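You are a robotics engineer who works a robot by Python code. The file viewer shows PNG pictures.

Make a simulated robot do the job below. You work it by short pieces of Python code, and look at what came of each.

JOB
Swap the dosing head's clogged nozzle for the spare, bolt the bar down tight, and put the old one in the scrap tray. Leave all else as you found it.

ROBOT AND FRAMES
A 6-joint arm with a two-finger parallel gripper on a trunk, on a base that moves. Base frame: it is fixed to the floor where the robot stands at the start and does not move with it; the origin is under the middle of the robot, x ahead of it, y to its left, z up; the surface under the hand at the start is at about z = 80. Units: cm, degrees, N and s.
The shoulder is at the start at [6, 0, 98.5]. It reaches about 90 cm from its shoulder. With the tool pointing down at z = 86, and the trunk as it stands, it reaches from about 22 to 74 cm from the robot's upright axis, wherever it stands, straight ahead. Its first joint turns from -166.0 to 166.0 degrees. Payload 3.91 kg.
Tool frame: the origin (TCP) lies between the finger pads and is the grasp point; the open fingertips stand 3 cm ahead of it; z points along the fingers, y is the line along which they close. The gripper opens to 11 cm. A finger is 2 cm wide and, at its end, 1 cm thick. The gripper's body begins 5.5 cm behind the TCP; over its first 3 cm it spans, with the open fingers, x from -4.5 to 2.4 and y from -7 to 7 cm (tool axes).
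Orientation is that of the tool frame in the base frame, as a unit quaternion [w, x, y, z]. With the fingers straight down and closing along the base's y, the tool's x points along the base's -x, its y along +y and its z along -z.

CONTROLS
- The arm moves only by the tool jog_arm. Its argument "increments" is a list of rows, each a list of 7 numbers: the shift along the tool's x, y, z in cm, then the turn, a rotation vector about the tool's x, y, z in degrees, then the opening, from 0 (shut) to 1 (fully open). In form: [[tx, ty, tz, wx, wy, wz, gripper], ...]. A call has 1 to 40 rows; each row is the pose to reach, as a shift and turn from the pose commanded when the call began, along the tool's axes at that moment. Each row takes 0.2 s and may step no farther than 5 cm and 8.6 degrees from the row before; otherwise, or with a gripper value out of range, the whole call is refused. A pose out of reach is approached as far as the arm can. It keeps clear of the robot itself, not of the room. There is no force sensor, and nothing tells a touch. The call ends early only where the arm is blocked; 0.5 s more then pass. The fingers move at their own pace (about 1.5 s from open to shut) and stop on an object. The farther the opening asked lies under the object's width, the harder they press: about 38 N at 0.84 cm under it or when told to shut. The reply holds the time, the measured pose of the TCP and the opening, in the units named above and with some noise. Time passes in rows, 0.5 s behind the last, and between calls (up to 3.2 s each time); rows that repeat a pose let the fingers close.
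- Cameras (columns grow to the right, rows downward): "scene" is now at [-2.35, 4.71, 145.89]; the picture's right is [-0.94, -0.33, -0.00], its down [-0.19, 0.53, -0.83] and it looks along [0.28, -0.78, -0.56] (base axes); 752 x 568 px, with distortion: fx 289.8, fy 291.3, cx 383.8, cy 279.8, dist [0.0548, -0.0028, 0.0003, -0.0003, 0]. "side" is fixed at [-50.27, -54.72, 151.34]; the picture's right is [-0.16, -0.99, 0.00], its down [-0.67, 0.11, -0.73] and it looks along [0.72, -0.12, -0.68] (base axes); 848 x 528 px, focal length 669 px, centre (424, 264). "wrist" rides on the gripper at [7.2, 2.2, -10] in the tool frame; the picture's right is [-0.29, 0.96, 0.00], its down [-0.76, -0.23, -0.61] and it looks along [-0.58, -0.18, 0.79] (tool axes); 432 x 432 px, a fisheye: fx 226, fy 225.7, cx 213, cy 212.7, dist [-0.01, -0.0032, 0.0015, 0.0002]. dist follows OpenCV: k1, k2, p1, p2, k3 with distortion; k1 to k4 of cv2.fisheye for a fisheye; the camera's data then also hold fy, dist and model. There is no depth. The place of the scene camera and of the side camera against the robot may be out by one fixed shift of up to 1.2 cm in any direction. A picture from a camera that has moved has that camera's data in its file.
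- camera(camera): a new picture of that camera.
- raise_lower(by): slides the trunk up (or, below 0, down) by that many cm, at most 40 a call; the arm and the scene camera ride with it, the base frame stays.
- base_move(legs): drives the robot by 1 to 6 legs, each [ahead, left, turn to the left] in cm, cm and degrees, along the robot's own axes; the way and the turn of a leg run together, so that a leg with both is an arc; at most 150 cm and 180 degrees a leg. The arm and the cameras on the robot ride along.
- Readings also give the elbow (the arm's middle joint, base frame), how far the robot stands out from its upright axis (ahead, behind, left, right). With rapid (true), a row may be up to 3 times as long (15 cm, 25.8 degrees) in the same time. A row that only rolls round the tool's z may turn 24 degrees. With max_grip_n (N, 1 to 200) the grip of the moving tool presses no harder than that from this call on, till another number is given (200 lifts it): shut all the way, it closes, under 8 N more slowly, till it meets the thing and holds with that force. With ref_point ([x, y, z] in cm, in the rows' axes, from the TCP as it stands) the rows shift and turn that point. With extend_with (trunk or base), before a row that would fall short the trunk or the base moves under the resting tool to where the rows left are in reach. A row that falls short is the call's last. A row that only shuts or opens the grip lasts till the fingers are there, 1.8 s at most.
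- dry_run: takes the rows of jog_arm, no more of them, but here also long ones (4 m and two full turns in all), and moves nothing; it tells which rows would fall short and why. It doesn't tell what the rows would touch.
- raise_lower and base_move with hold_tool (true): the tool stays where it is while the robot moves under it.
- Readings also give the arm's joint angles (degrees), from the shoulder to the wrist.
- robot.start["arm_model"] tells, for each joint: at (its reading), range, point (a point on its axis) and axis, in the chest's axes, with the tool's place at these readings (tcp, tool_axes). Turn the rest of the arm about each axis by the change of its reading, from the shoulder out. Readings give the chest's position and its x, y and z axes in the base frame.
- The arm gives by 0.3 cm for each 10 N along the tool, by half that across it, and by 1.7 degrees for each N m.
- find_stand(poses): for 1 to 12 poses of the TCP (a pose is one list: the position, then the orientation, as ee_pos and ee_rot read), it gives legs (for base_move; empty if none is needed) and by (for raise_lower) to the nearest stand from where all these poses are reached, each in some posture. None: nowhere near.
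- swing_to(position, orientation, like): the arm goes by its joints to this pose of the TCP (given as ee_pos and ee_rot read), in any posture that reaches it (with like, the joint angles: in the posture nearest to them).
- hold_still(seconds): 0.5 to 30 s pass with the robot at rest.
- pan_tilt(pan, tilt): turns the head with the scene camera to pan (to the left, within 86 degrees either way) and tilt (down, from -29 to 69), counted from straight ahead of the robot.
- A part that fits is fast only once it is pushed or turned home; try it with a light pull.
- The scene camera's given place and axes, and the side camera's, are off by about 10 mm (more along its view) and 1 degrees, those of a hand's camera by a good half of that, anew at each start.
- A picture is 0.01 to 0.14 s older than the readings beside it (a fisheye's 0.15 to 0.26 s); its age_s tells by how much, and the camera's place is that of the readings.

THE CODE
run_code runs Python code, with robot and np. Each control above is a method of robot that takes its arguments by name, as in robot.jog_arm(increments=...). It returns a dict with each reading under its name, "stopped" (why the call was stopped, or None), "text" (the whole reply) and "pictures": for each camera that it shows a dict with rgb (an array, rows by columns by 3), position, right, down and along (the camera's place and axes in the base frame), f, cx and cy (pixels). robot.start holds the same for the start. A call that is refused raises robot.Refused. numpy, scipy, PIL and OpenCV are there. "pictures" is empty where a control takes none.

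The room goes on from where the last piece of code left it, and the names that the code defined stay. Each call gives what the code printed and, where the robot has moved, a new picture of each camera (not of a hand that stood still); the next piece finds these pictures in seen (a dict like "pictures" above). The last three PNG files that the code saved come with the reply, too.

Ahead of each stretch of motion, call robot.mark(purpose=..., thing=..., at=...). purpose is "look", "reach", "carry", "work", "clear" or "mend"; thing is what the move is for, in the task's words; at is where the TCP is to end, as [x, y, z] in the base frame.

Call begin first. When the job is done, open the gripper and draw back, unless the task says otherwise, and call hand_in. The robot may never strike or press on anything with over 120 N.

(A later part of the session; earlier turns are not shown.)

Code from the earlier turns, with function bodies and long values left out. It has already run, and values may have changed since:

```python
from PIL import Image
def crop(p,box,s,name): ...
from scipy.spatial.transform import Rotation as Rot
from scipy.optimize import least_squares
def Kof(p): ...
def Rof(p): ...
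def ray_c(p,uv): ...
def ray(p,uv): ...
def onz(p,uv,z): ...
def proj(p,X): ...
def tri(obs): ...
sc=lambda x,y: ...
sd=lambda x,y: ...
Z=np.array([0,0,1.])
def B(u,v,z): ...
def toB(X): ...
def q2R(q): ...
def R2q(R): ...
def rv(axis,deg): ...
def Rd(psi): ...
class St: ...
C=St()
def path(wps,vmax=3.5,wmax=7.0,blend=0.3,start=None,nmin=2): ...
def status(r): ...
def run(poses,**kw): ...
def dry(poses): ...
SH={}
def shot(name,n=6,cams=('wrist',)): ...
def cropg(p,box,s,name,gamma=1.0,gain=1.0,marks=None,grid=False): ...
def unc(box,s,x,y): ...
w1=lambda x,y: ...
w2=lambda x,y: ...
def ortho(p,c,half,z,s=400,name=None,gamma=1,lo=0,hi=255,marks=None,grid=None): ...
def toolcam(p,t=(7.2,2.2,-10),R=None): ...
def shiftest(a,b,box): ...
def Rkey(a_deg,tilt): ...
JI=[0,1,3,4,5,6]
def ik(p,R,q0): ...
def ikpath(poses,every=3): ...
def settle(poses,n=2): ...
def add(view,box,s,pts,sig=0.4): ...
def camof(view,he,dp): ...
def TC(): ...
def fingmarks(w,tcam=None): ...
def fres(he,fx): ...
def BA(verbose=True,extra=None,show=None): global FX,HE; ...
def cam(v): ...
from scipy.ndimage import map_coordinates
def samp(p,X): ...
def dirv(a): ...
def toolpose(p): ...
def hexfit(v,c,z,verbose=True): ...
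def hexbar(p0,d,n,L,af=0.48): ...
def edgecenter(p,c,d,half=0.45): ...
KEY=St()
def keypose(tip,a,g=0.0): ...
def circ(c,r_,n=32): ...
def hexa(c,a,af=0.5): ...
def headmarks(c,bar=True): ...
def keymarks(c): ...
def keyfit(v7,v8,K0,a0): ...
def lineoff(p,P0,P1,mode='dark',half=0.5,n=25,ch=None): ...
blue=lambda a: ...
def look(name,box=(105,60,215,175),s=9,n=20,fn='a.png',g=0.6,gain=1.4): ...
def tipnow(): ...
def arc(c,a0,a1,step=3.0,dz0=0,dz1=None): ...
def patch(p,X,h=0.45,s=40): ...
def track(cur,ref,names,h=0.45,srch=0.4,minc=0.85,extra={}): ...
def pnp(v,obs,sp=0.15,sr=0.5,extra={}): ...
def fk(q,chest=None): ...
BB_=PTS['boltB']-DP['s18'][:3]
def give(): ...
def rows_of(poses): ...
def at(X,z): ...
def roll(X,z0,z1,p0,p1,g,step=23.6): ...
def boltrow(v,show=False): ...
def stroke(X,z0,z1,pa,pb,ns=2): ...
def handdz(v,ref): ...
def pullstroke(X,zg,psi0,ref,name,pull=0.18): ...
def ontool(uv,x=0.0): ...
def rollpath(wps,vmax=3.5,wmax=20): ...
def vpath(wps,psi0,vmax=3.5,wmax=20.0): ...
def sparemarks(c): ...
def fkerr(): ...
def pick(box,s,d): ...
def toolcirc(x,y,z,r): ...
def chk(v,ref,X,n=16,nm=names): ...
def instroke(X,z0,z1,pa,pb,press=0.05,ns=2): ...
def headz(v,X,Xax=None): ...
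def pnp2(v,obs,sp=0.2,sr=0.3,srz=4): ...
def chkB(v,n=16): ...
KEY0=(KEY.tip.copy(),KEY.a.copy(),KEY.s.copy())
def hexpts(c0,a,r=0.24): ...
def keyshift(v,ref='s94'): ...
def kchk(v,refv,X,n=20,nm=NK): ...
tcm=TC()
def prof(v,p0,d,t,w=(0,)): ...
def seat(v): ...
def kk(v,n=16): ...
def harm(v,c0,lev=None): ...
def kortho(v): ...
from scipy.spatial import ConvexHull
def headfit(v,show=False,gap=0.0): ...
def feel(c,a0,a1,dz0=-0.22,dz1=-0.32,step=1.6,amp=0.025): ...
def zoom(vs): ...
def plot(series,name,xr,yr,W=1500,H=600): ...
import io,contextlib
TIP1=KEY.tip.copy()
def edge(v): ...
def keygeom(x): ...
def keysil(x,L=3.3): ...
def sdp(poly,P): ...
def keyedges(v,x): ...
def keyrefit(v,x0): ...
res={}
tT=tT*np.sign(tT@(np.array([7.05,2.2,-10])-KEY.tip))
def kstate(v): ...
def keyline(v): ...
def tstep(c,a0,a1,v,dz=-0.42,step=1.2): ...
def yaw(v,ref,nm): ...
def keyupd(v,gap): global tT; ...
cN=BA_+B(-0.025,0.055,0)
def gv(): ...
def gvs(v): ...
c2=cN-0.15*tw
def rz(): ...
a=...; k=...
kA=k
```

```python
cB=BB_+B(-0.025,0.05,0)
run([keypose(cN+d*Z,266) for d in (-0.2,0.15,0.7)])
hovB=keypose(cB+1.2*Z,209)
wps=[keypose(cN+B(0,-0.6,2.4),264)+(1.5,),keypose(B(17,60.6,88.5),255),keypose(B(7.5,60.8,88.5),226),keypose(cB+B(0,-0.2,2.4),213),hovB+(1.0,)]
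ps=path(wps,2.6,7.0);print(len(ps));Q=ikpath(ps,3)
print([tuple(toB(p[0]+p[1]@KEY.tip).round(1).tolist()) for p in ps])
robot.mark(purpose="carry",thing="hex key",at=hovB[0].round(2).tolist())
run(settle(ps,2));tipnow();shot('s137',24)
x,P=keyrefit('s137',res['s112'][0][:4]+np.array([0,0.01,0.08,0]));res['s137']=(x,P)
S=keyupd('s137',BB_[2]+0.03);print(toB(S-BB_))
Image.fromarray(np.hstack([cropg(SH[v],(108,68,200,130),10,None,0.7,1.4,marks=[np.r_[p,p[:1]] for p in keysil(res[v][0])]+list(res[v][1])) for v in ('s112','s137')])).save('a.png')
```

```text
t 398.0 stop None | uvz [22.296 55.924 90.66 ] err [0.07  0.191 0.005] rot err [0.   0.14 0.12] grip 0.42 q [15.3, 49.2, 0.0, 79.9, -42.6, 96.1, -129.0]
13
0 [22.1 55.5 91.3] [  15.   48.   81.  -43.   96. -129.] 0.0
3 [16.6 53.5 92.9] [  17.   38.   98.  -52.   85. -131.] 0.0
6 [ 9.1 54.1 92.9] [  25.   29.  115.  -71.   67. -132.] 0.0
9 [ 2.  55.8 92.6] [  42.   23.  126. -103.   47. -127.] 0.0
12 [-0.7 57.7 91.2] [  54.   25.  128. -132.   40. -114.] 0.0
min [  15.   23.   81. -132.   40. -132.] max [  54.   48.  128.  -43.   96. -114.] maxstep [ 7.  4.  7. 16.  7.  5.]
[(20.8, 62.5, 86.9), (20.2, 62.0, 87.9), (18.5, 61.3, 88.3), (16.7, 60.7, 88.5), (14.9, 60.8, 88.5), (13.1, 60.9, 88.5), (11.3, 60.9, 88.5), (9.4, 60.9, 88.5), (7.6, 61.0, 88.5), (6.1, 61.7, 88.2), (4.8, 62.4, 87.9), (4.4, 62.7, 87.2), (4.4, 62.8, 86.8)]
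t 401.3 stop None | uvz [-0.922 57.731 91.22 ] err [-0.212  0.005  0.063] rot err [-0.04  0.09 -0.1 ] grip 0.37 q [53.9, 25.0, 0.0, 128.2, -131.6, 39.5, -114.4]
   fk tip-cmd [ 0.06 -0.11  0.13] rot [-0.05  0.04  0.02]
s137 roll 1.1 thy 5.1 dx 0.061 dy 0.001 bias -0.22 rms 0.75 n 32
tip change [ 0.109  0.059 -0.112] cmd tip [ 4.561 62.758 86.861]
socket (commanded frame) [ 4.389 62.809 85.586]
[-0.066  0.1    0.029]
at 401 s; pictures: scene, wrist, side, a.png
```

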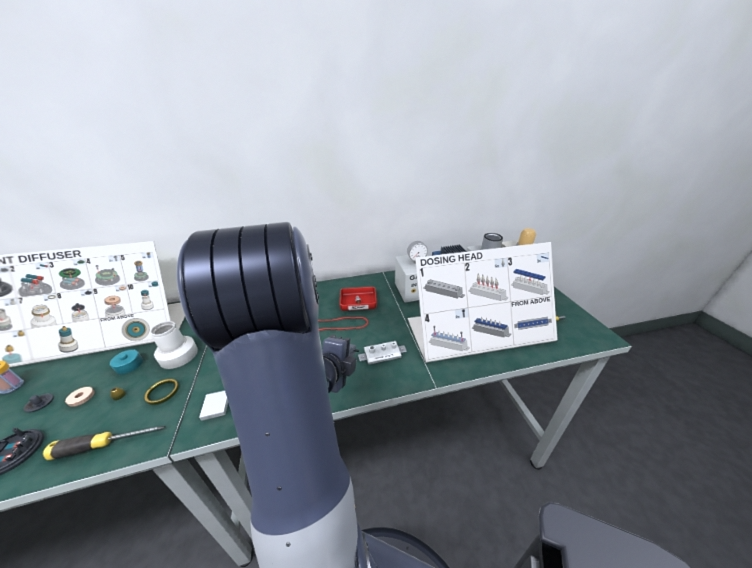

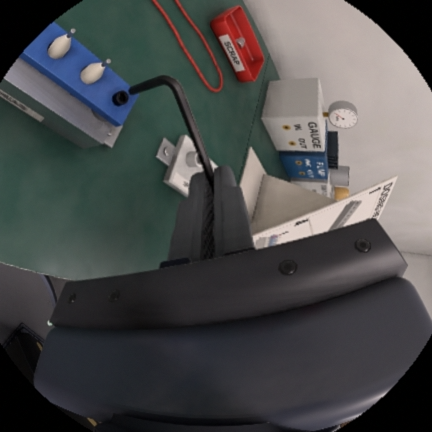

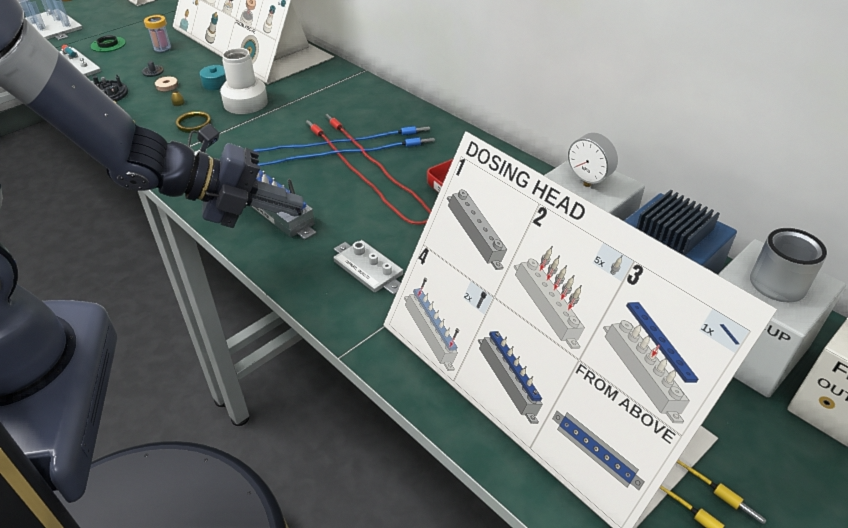

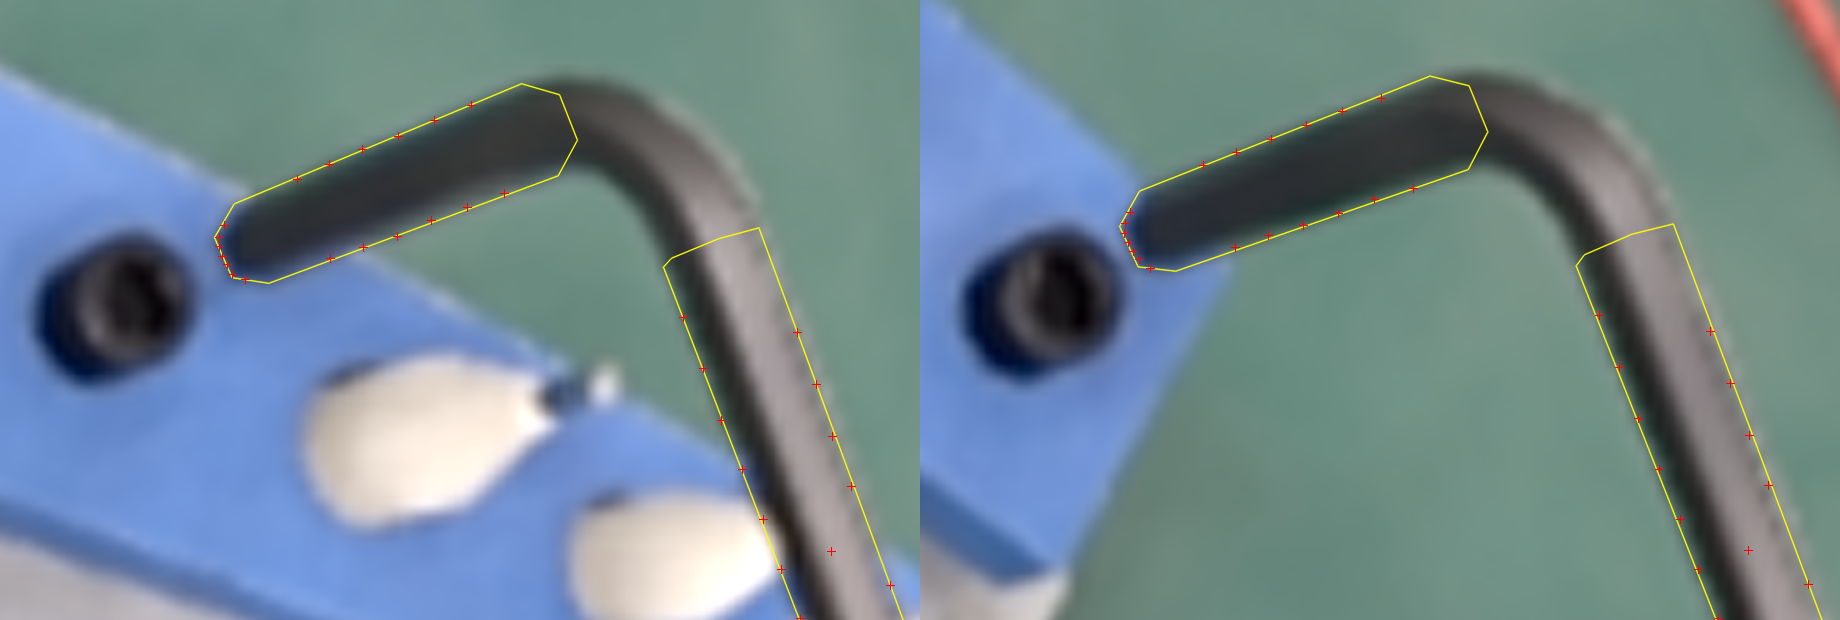

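```python
Image.fromarray(np.hstack([cropg(SH[v],(185,135,235,215),12,None,0.6,1.8) for v in ('s93','s112','s137')])).save('a.png')
def levedges(v,ls=(1.3,1.8,2.3,2.8,3.3,3.8,5.0,5.3)):
    K=TIP1-3.3*KEY0[2];g=SH[v]['f32'][...,1:].max(2);t=np.arange(0.5,9,0.05);o=[]
    for l in ls:
        p=proj(tcm,K+l*KEY0[1])[0];d=proj(tcm,K+(l+0.1)*KEY0[1])[0]-p;d/=np.linalg.norm(d);n=np.array([-d[1],d[0]])
        pr=map_coordinates(g,[p[1]+t*n[1],p[0]+t*n[0]],order=3);o.append(t[np.argmax(np.gradient(pr))])
    return np.array(o)
for v in ('s93','s94','s104','s112','s136','s137'): print(v,levedges(v).round(2))
K=TIP1-3.3*KEY0[2]
for l in (1.3,3.3,5.3):
    p=proj(tcm,K+l*KEY0[1])[0];d=proj(tcm,K+(l+0.1)*KEY0[1])[0]-p;d/=np.linalg.norm(d);n=np.array([-d[1],d[0]]);print(l,'px per cm of z',(proj(tcm,K+l*KEY0[1]+[0,0,0.1])[0]-p)@n*10)
```

```text
s93 [5.6  5.35 4.95 5.1  5.15 4.85 5.1  4.85]
s94 [5.65 5.4  5.05 5.1  5.15 5.05 4.9  4.95]
s104 [6.   5.95 5.65 5.4  5.5  5.4  4.75 5.1 ]
s112 [6.15 6.15 6.15 5.65 5.6  5.25 4.75 5.1 ]
s136 [6.45 6.25 6.   5.5  5.65 5.3  4.65 4.85]
s137 [6.65 6.4  6.25 5.8  8.45 5.25 7.75 4.75]
1.3 px per cm of z -3.103514916878713
3.3 px per cm of z -2.9548438680034406
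5.3 px per cm of z -2.7772640110713986
at 401 s; pictures: a.png
```

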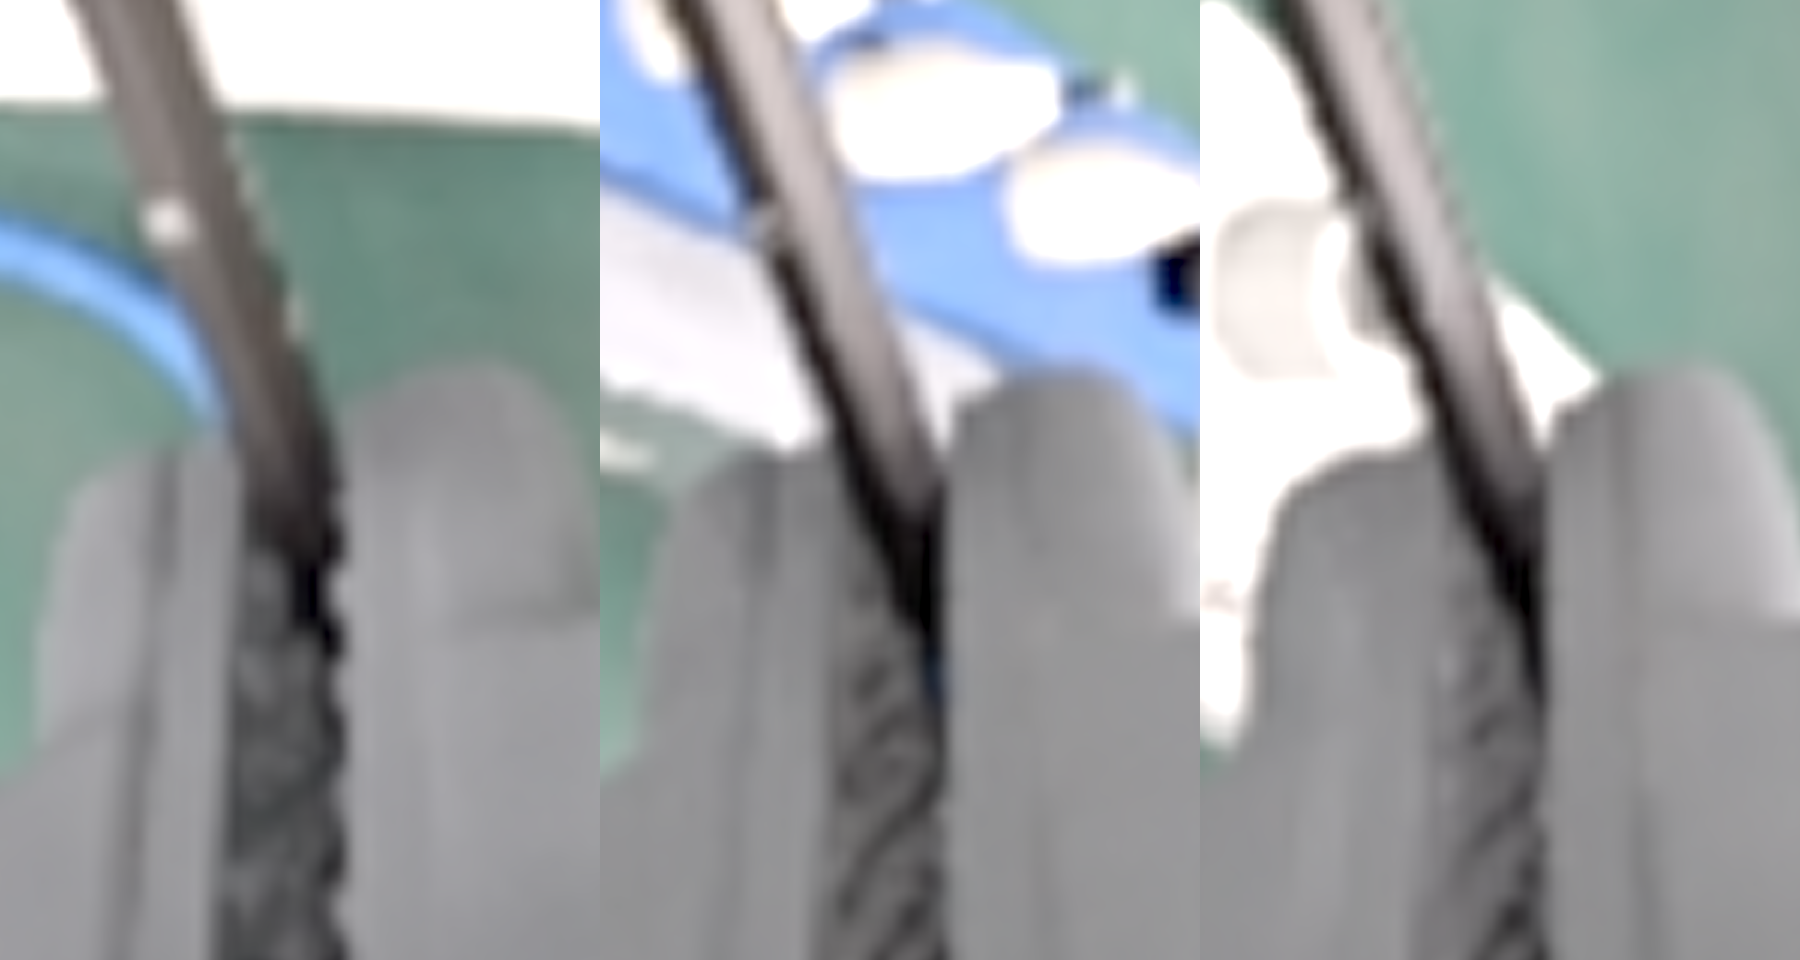

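```python
def keygeom(x):
    R=Rot.from_rotvec([0,x[1],0]).as_matrix()@Rot.from_rotvec(x[0]*KEY0[1]).as_matrix()
    K=TIP1-3.3*KEY0[2];Gp=K+K[0]*KEY0[1]
    f=lambda P:(np.array(P)-Gp)@R.T+Gp+np.array([x[2],0,x[3]])
    return f(K),R@KEY0[1],R@KEY0[2]
def keysil(x,L=3.3):
    K,a,s=keygeom(x);m=np.cross(s,a)
    A=proj(tcm,np.r_[hexbar(K,s,m,0.8)[0],hexbar(K,s,m,L)[0]]);out=[A[ConvexHull(A).vertices]]
    for l0,l1 in ((0.7,3.5),(3.0,6.0)):
        Bq=proj(tcm,np.r_[hexbar(K,a,m,l0)[0],hexbar(K,a,m,l1)[0]]);out.append(Bq[ConvexHull(Bq).vertices])
    return out
def keyrefit(v,x0,pr=0.15):
    x=np.r_[x0,-0.15]
    for it in range(3):
        E=[e for e in keyedges(v,x) if e[2]>8]
        K,a,s=keygeom(x);g=SH[v]['f32'][...,1:].max(2);t=np.arange(1.5,6.5,0.05)
        for l in (3.6,3.8,4.0,4.2,5.1,5.25,5.4):
            p=proj(tcm,K+l*a)[0];d=proj(tcm,K+(l+0.1)*a)[0]-p;d/=np.linalg.norm(d);n=np.array([-d[1],d[0]])
            pp=map_coordinates(g,[p[1]+t*n[1],p[0]+t*n[0]],order=3);E.append((3,p+t[np.argmax(np.gradient(pp))]*n,0))
        P=np.array([e[1] for e in E]);kd=np.array([e[0] for e in E])
        def f(x):
            A,Bq,Cq=keysil(x);r=np.where(kd==1,sdp(Bq,P)[0],np.where(kd==3,sdp(Cq,P)[0],sdp(A,P)[0]))-x[4];return np.r_[r/0.2,(x[3]-x0[3])/pr,(x[2]-x0[2])/0.05]
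        s=least_squares(f,x,loss='cauchy',x_scale=[.01,.01,.05,.05,.3]);x=s.x
    print(v,'roll %.1f thy %.1f dx %.3f dz %.3f bias %.2f med %.2f n %d'%(np.degrees(x[0]),np.degrees(x[1]),x[2],x[3],x[4],0.2*np.median(abs(s.fun[:-2])),len(P)));return x,P
for v,x0 in (('s93',[0,0,0,0]),('s104',[-.02,.04,0,0]),('s112',[0,.05,0,0]),('s137',[0.02,.09,.06,0.1])):
    res[v]=keyrefit(v,np.array(x0,float));K,a,s=keygeom(res[v][0]);print('   tip',(K+3.3*s).round(3))
print(KEY.tip);KA_=(KEY.tip.copy(),KEY.a.copy(),KEY.s.copy())
S=keyupd('s137',BB_[2]+0.03);print(toB(S-BB_),KEY.tip)
```

```text
s93 roll 0.8 thy 0.8 dx -0.008 dz -0.048 bias -0.19 med 0.06 n 40
   tip [ 7.053 -2.77   3.855]
s104 roll -1.1 thy 2.1 dx 0.005 dz -0.084 bias -0.19 med 0.10 n 39
   tip [ 7.096 -2.826  3.564]
s112 roll 0.5 thy 2.5 dx 0.010 dz -0.096 bias -0.13 med 0.07 n 39
   tip [ 7.113 -2.781  3.583]
s137 roll 1.1 thy 5.7 dx 0.058 dz 0.079 bias -0.19 med 0.11 n 39
   tip [ 7.227 -2.761  3.398]
[ 7.213 -2.769  3.443]
tip change [ 0.008 -0.01   0.033] cmd tip [ 4.555 62.782 86.836]
socket (commanded frame) [ 4.387 62.809 85.585]
[-0.068  0.1    0.027] [ 7.22  -2.778  3.476]
at 401 s; pictures: none, as the robot has not moved
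```

```python
tT=np.cross(KEY.s,KEY.a);tT=tT*np.sign(tT@(np.array([7.05,2.2,-10])-KEY.tip))
cB=BB_+B(-0.07,0.09,0)
ps=[keypose(cB+d*Z,a) for d,a in ((0.9,208),(0.45,207.5),(0.15,207.5),(0.0,208),(-0.1,209))]+arc(cB,209,219,2.0,-0.14,-0.2)
ikpath(ps,0)
robot.mark(purpose="work",thing="bolt",at=ps[-1][0].round(2).tolist())
run(settle(ps,2));shot('s138',16);tipnow();give();kstate('s138');print(keyline('s138'),keyline('s137'));zoom(['s105','s138','s22','s23'])
```

```text
min [  45.   26.  124. -129.   40. -123.] max [  53.   29.  127. -107.   48. -116.] maxstep [1. 1. 1. 4. 1. 2.]
t 403.7 stop None | uvz [ 0.308 56.914 90.09 ] err [-0.077  0.076  0.218] rot err [-0.22  0.07 -0.1 ] grip 0.39 q [45.1, 29.1, 0.0, 124.4, -106.7, 47.9, -122.9]
   fk tip-cmd [ 0.01 -0.02  0.23] rot [-0.14 -0.06 -0.03]
   give ccw -0.04 radial 0.00 up 0.06 | rot z -0.10/-0.03 about lever 0.13/0.15 pitch 0.19/0.04
   s138 head-tip: radial 0.001 toward cam 0.042 key radial -0.015
[4.85, 4.4] [5.45, 4.7]
at 404 s; pictures: scene, wrist, side, a.png
```

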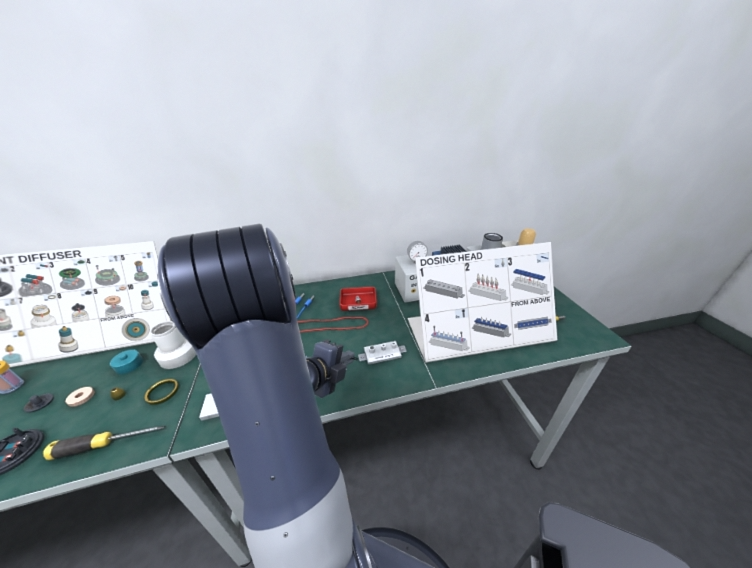

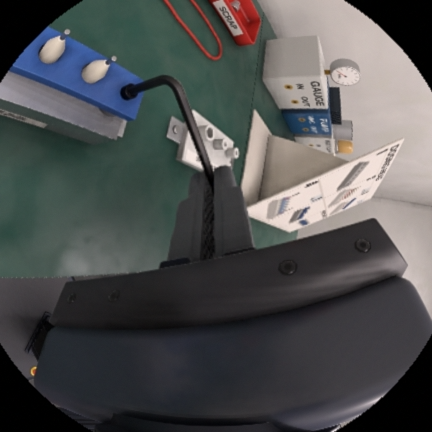

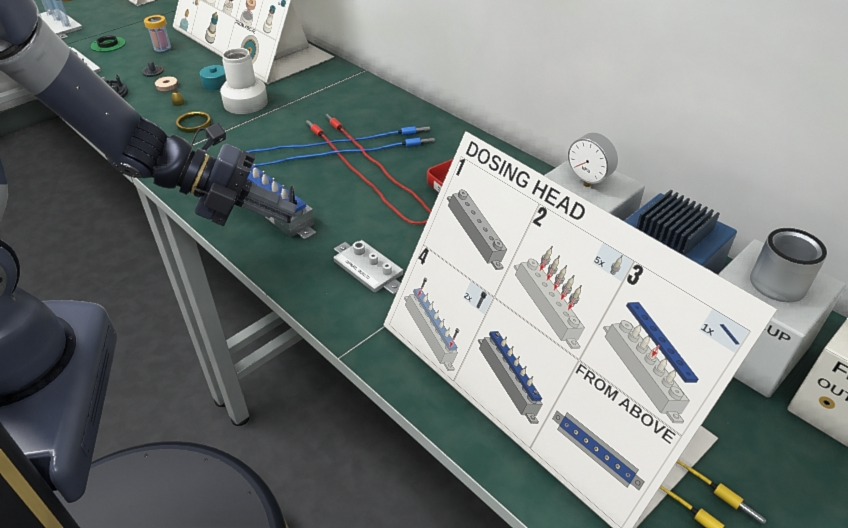

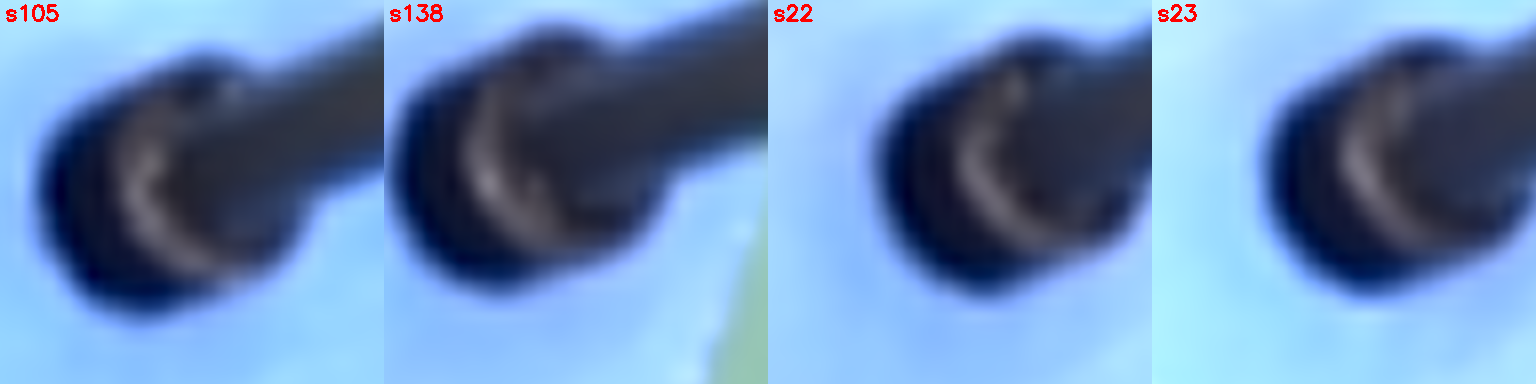

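```python
def kval(v):
    with contextlib.redirect_stdout(io.StringIO()): x=headfit2(v,gap=0)
    print('   %s head-tip: radial %.3f toward cam %.3f key radial %.3f'%(v,x[0]-x[4],x[1],x[4]),keyline(v));return x[0]-x[4],x[1]
a=219;k=138;vs=[]
while a<275:
    run(settle(arc(cB,a,a+14,2.35,-0.24,-0.27),1));a+=14;k+=1;v='s%d'%k;shot(v,12);d,e=tipnow();give();r_,t_=kval(v);vs.append(v)
    if t_<-0.07 or abs(r_)>0.05 or t_>0.16: break
print(a,k);zoom(['s138']+vs)
```

```text
t 405.2 stop None | uvz [ 1.789 55.906 89.96 ] err [-0.156 -0.141  0.158] rot err [-0.86 -0.28 -0.33] grip 0.39 q [38.0, 32.4, 0.0, 118.2, -85.4, 57.9, -127.1]
   fk tip-cmd [-0.02 -0.04  0.27] rot [-0.75 -0.38 -0.3 ]
   give ccw -0.10 radial 0.06 up 0.04 | rot z -0.33/-0.30 about lever 0.74/0.76 pitch 0.52/0.37
   s139 head-tip: radial 0.000 toward cam 0.028 key radial -0.018 [4.6, 4.45]
t 406.7 stop None | uvz [ 3.486 55.555 89.97 ] err [-0.165 -0.102  0.168] rot err [-0.2  -0.17 -0.18] grip 0.39 q [34.5, 35.9, 0.0, 109.7, -68.8, 67.7, -130.7]
   fk tip-cmd [ 0.02 -0.05  0.34] rot [-0.23 -0.28 -0.13]
   give ccw -0.08 radial 0.04 up 0.15 | rot z -0.18/-0.13 about lever 0.24/0.35 pitch 0.12/0.10
   s140 head-tip: radial 0.011 toward cam -0.004 key radial -0.037 [4.65, 4.4]
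t 408.3 stop None | uvz [ 5.29  55.667 89.82 ] err [-0.111 -0.025  0.018] rot err [ 0.2  -0.19 -0.28] grip 0.36 q [33.5, 40.6, 0.0, 100.0, -56.3, 78.1, -131.2]
   fk tip-cmd [-0.04 -0.1   0.16] rot [ 0.12 -0.22 -0.39]
   give ccw -0.04 radial 0.08 up 0.01 | rot z -0.28/-0.39 about lever 0.15/0.20 pitch -0.23/-0.16
   s141 head-tip: radial 0.027 toward cam -0.152 key radial -0.016 [5.35, 4.75]
261 141
at 408 s; pictures: scene, wrist, side, a.png
```

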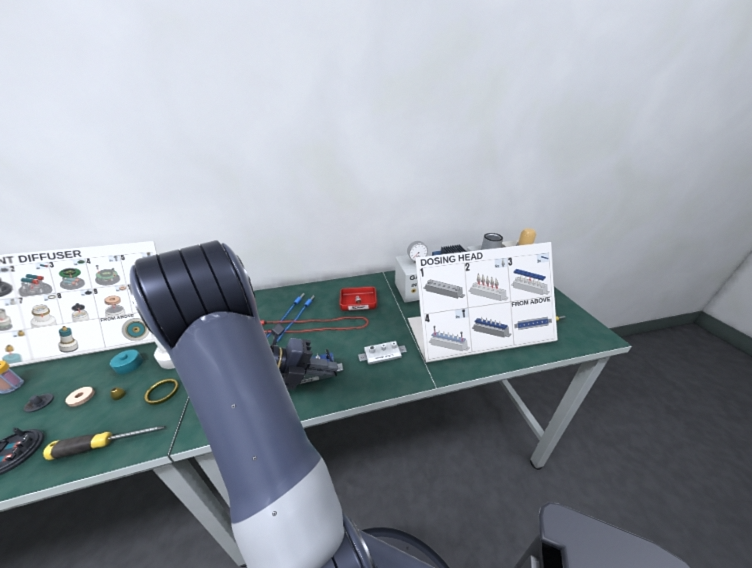

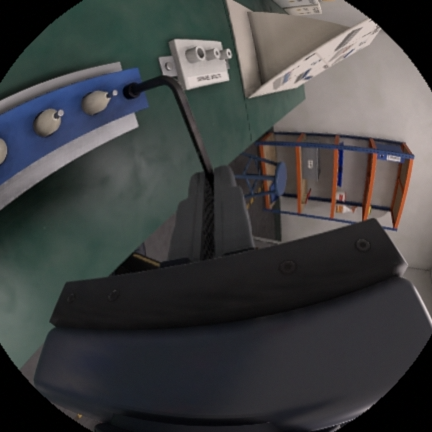

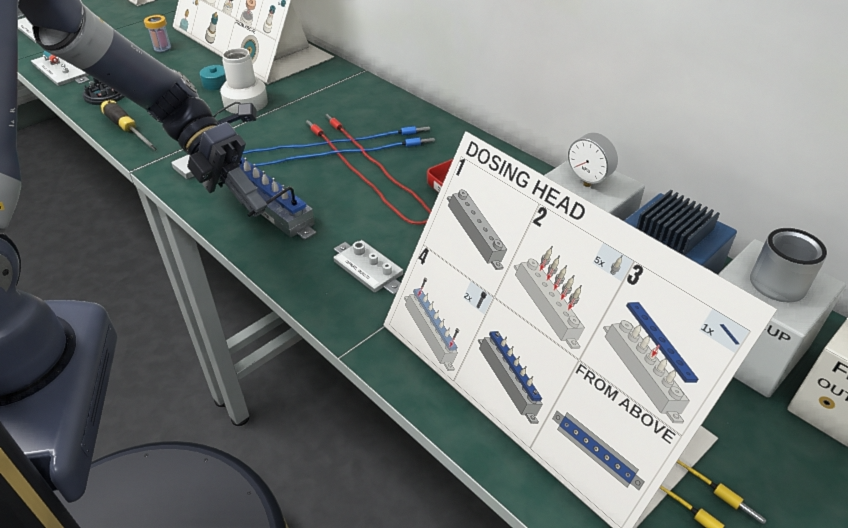

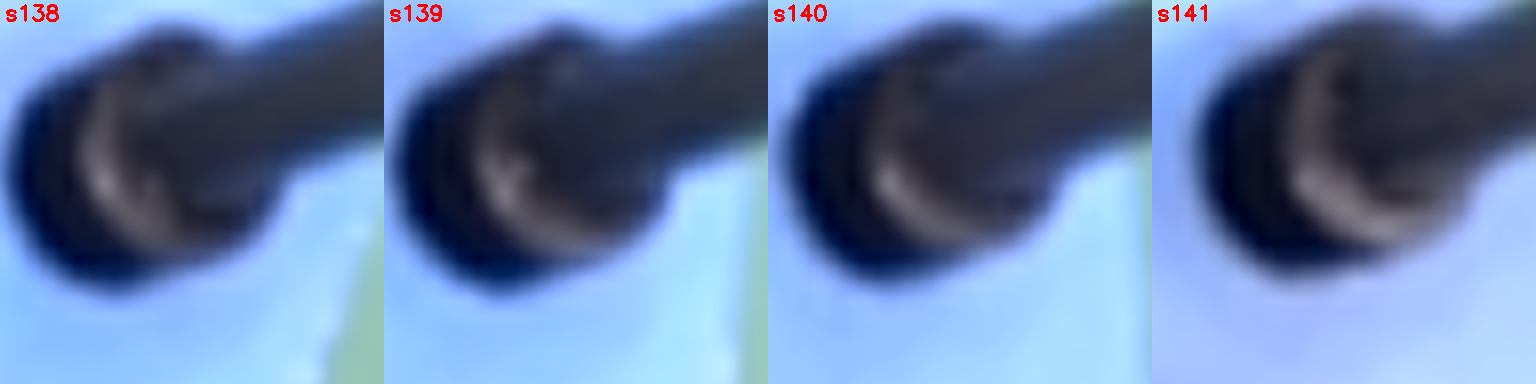

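```python
NZ=np.array([B(u,62.72,z) for u in (18.2,15.4,12.6,9.85,7.0) for z in (85.5,86,86.5,87,87.3)]+[B(u,v,85.0) for u in np.arange(3,22.5,1) for v in (61.3,64.1)]+[B(20.8,62.7,85.6)])
def clear(p,R):
    L=(NZ-p)@R;out=[]
    for lo,hi in (((-4.5,-7,-8.5),(2.4,7,-5.5)),((-5.5,-7,-16),(5,7,-8.5)),((-1.2,-1.9,-5.5),(1.2,1.9,3))):
        d=np.linalg.norm(np.maximum(np.maximum(np.array(lo)-L,L-np.array(hi)),0),axis=1);out.append(round(d.min(),1))
    return out
q=np.array(C.last['joint angles'])
for a in range(266,312,5):
    p,R,g=keypose(cB-0.45*Z,a);q,e=ik(p,R,q);print(a,clear(p,R),q[JI].round(0))
```

```text
266 [np.float64(3.5), np.float64(2.1), np.float64(4.7)] [  34.   43.   97.  -53.   81. -131.]
271 [np.float64(2.7), np.float64(1.2), np.float64(4.7)] [  34.   44.   93.  -49.   85. -130.]
276 [np.float64(1.9), np.float64(0.9), np.float64(4.6)] [  34.   46.   89.  -46.   88. -129.]
281 [np.float64(1.4), np.float64(0.8), np.float64(4.4)] [  35.   48.   86.  -43.   92. -129.]
286 [np.float64(0.7), np.float64(0.7), np.float64(4.2)] [  36.   50.   82.  -40.   96. -127.]
291 [np.float64(0.0), np.float64(0.5), np.float64(3.7)] [  36.   51.   78.  -37.   99. -126.]
296 [np.float64(0.0), np.float64(0.8), np.float64(3.2)] [  37.   53.   74.  -34.  103. -125.]
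301 [np.float64(0.0), np.float64(1.4), np.float64(2.8)] [  38.   55.   71.  -32.  106. -123.]
306 [np.float64(0.0), np.float64(2.1), np.float64(2.4)] [  39.   57.   67.  -29.  109. -121.]
311 [np.float64(0.0), np.float64(2.7), np.float64(2.1)] [  41.   58.   63.  -26.  112. -119.]
at 408 s; pictures: none, as the robot has not moved
```

```python
def sidecam(v):
    c=dict(cam('s2_side'));c['f32']=SH[v]['f32'];return c
def boxlines(c,p,R,lo,hi):
    out=[];E=[(0,1),(0,2),(0,4),(1,3),(1,5),(2,3),(2,6),(3,7),(4,5),(4,6),(5,7),(6,7)]
    Vv=np.array([[x,y,z] for x in (lo[0],hi[0]) for y in (lo[1],hi[1]) for z in (lo[2],hi[2])])
    return [proj(c,p+Vv[list(e)]@R.T) for e in E]
shot('s141b',12,('side',));ims=[]
for v,bx_ in (('s141b_side',(160,90,300,230)),('s70_side',(160,30,300,170)),('s35_side',(310,130,450,270))):
    c=sidecam(v);p=SH[v]
    ims.append(cropg(c,bx_,4.5,None,0.6,1.3,marks=boxlines(c,p['cp'],p['cR'],(-4.5,-7,-8.5),(2.4,7,-5.5))))
Image.fromarray(np.hstack(ims)).save('a.png')
Image.fromarray(np.hstack([cropg(sidecam(v),bx_,4.5,None,0.6,1.3) for v,bx_ in (('s141b_side',(160,90,300,230)),('s70_side',(160,30,300,170)),('s35_side',(310,130,450,270)))])).save('b.png')
```

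```text
at 408 s; pictures: a.png, b.png
```

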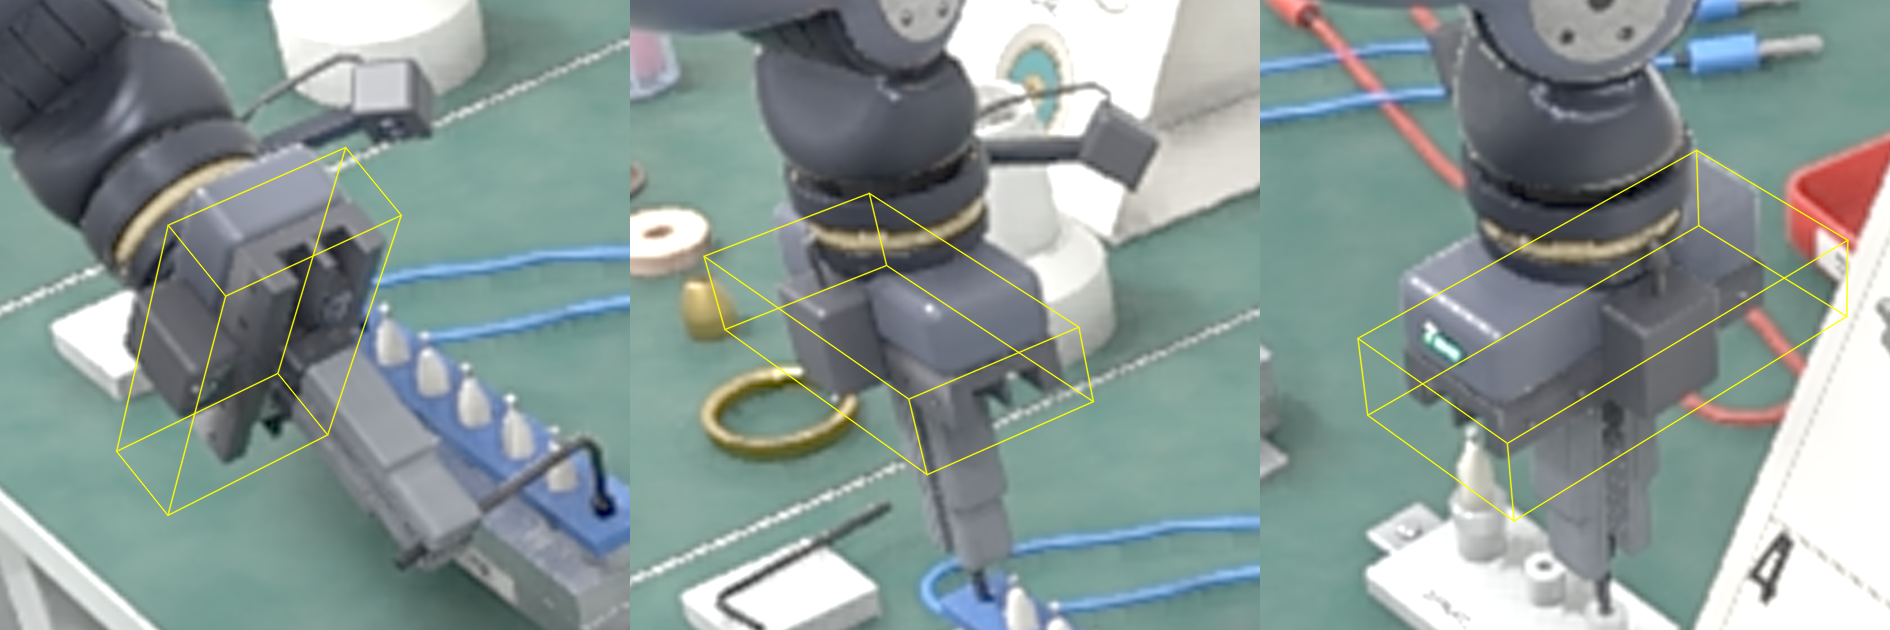

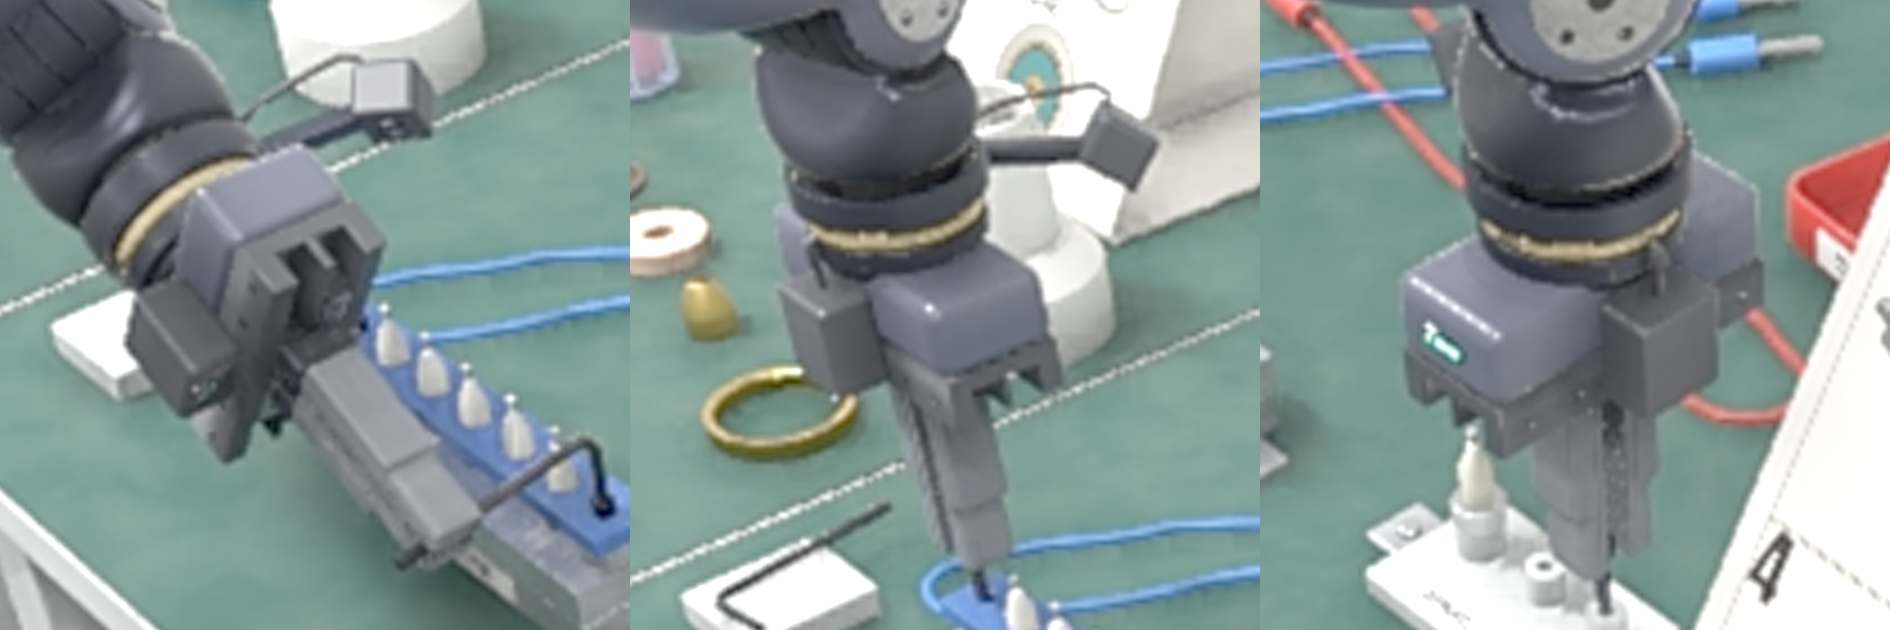

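```python
ims=[]
for v,bx_ in (('s141b_side',(160,90,300,230)),('s70_side',(160,30,300,170)),('s35_side',(310,130,450,270))):
    c=sidecam(v);p=SH[v]
    ims.append(cropg(c,bx_,4.5,None,0.6,1.3,marks=boxlines(c,p['cp'],p['cR'],(-2.4,-5.8,-10),(2.4,5.8,-5.5))))
Image.fromarray(np.hstack(ims)).save('a.png')
def clear(p,R):
    L=(NZ-p)@R;out=[]
    for lo,hi in (((-2.5,-6.1,-10.5),(2.5,6.1,-5.4)),((-4.6,-2.5,-10.5),(0,2.5,-5.4)),((-4.5,-4.5,-18),(4.5,4.5,-10)),((-1.2,-1.9,-5.5),(1.2,1.9,3))):
        d=np.linalg.norm(np.maximum(np.maximum(np.array(lo)-L,L-np.array(hi)),0),axis=1);out.append(float(round(d.min(),1)))
    return out
for a in range(266,312,5):
    p,R,g=keypose(cB-0.45*Z,a);print(a,clear(p,R))
```

```text
266 [3.7, 7.5, 4.2, 4.7]
271 [3.0, 6.8, 3.7, 4.7]
276 [2.4, 6.2, 3.5, 4.6]
281 [1.6, 5.6, 3.4, 4.4]
286 [0.7, 5.0, 3.4, 4.2]
291 [0.0, 4.3, 3.5, 3.7]
296 [0.0, 3.7, 3.6, 3.2]
301 [0.2, 3.3, 3.8, 2.8]
306 [0.5, 3.0, 4.1, 2.4]
311 [0.3, 3.0, 4.6, 2.1]
at 408 s; pictures: a.png
```

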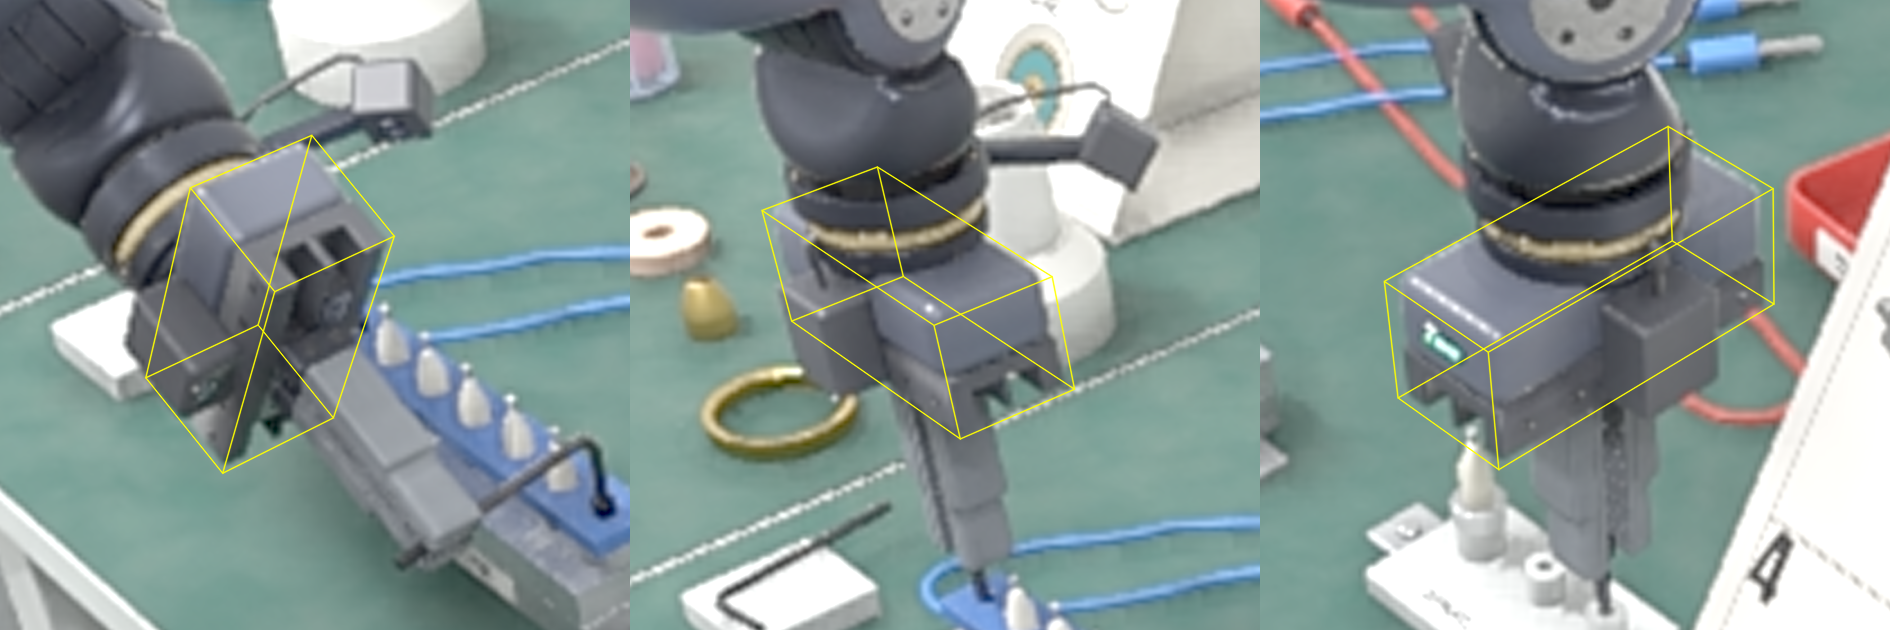

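```python
robot.mark(purpose="work",thing="bolt",at=keypose(cB-0.44*Z,285)[0].round(2).tolist())
run([keypose(cB-0.36*Z,260.5),keypose(cB-0.45*Z,261)]+settle(arc(cB,261,271,2.5,-0.45),1));a=271;k=142;shot('s142',12);give();kval('s142');print(a,'gv %.2f'%gv())
while gv()<0.24 and rz()<1.0 and a<284:
    a2=min(a+7,285);run(settle(arc(cB,a,a2,2.4,-0.45),1));a=a2;k+=1;v='s%d'%k;shot(v,12);give();kval(v);print(a,'gv %.2f'%gv())
aB=a;kB=k
Image.fromarray(np.hstack([cropg(SH[v_],(115,65,230,190),5,None,0.7,1.3,marks=keymarks(None)) for v_ in ('s141','s142','s%d'%kB)])).save('a.png')
```

```text
t 409.7 stop None | uvz [ 6.494 55.911 89.87 ] err [-0.126 -0.064  0.248] rot err [-0.15 -0.35  0.08] grip 0.36 q [33.6, 44.0, 0.0, 93.2, -49.6, 85.1, -129.8]
   give ccw -0.07 radial 0.12 up 0.09 | rot z 0.08/0.09 about lever 0.34/0.40 pitch 0.16/0.22
   s142 head-tip: radial 0.014 toward cam -0.111 key radial -0.016 [5.5, 4.6]
271 gv -0.06
t 410.6 stop None | uvz [ 7.239 56.169 89.74 ] err [-0.196 -0.13   0.118] rot err [ 0.05 -0.49 -0.01] grip 0.36 q [34.3, 46.5, 0.0, 87.9, -45.1, 90.4, -129.0]
   give ccw -0.02 radial 0.11 up 0.14 | rot z -0.01/0.05 about lever 0.49/0.51 pitch 0.02/0.05
   s143 head-tip: radial 0.020 toward cam -0.114 key radial -0.026 [5.45, 4.6]
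278 gv -0.01
t 411.7 stop None | uvz [ 8.059 56.599 89.87 ] err [-0.145 -0.12   0.248] rot err [ 0.02 -0.28 -0.34] grip 0.36 q [35.3, 49.0, 0.0, 82.5, -40.6, 95.5, -127.7]
   give ccw -0.04 radial 0.11 up 0.13 | rot z -0.34/-0.21 about lever 0.27/0.30 pitch 0.05/-0.03
   s144 head-tip: radial 0.027 toward cam -0.112 key radial -0.031 [5.6, 4.6]
285 gv -0.04
at 412 s; pictures: scene, wrist, side, a.png
```

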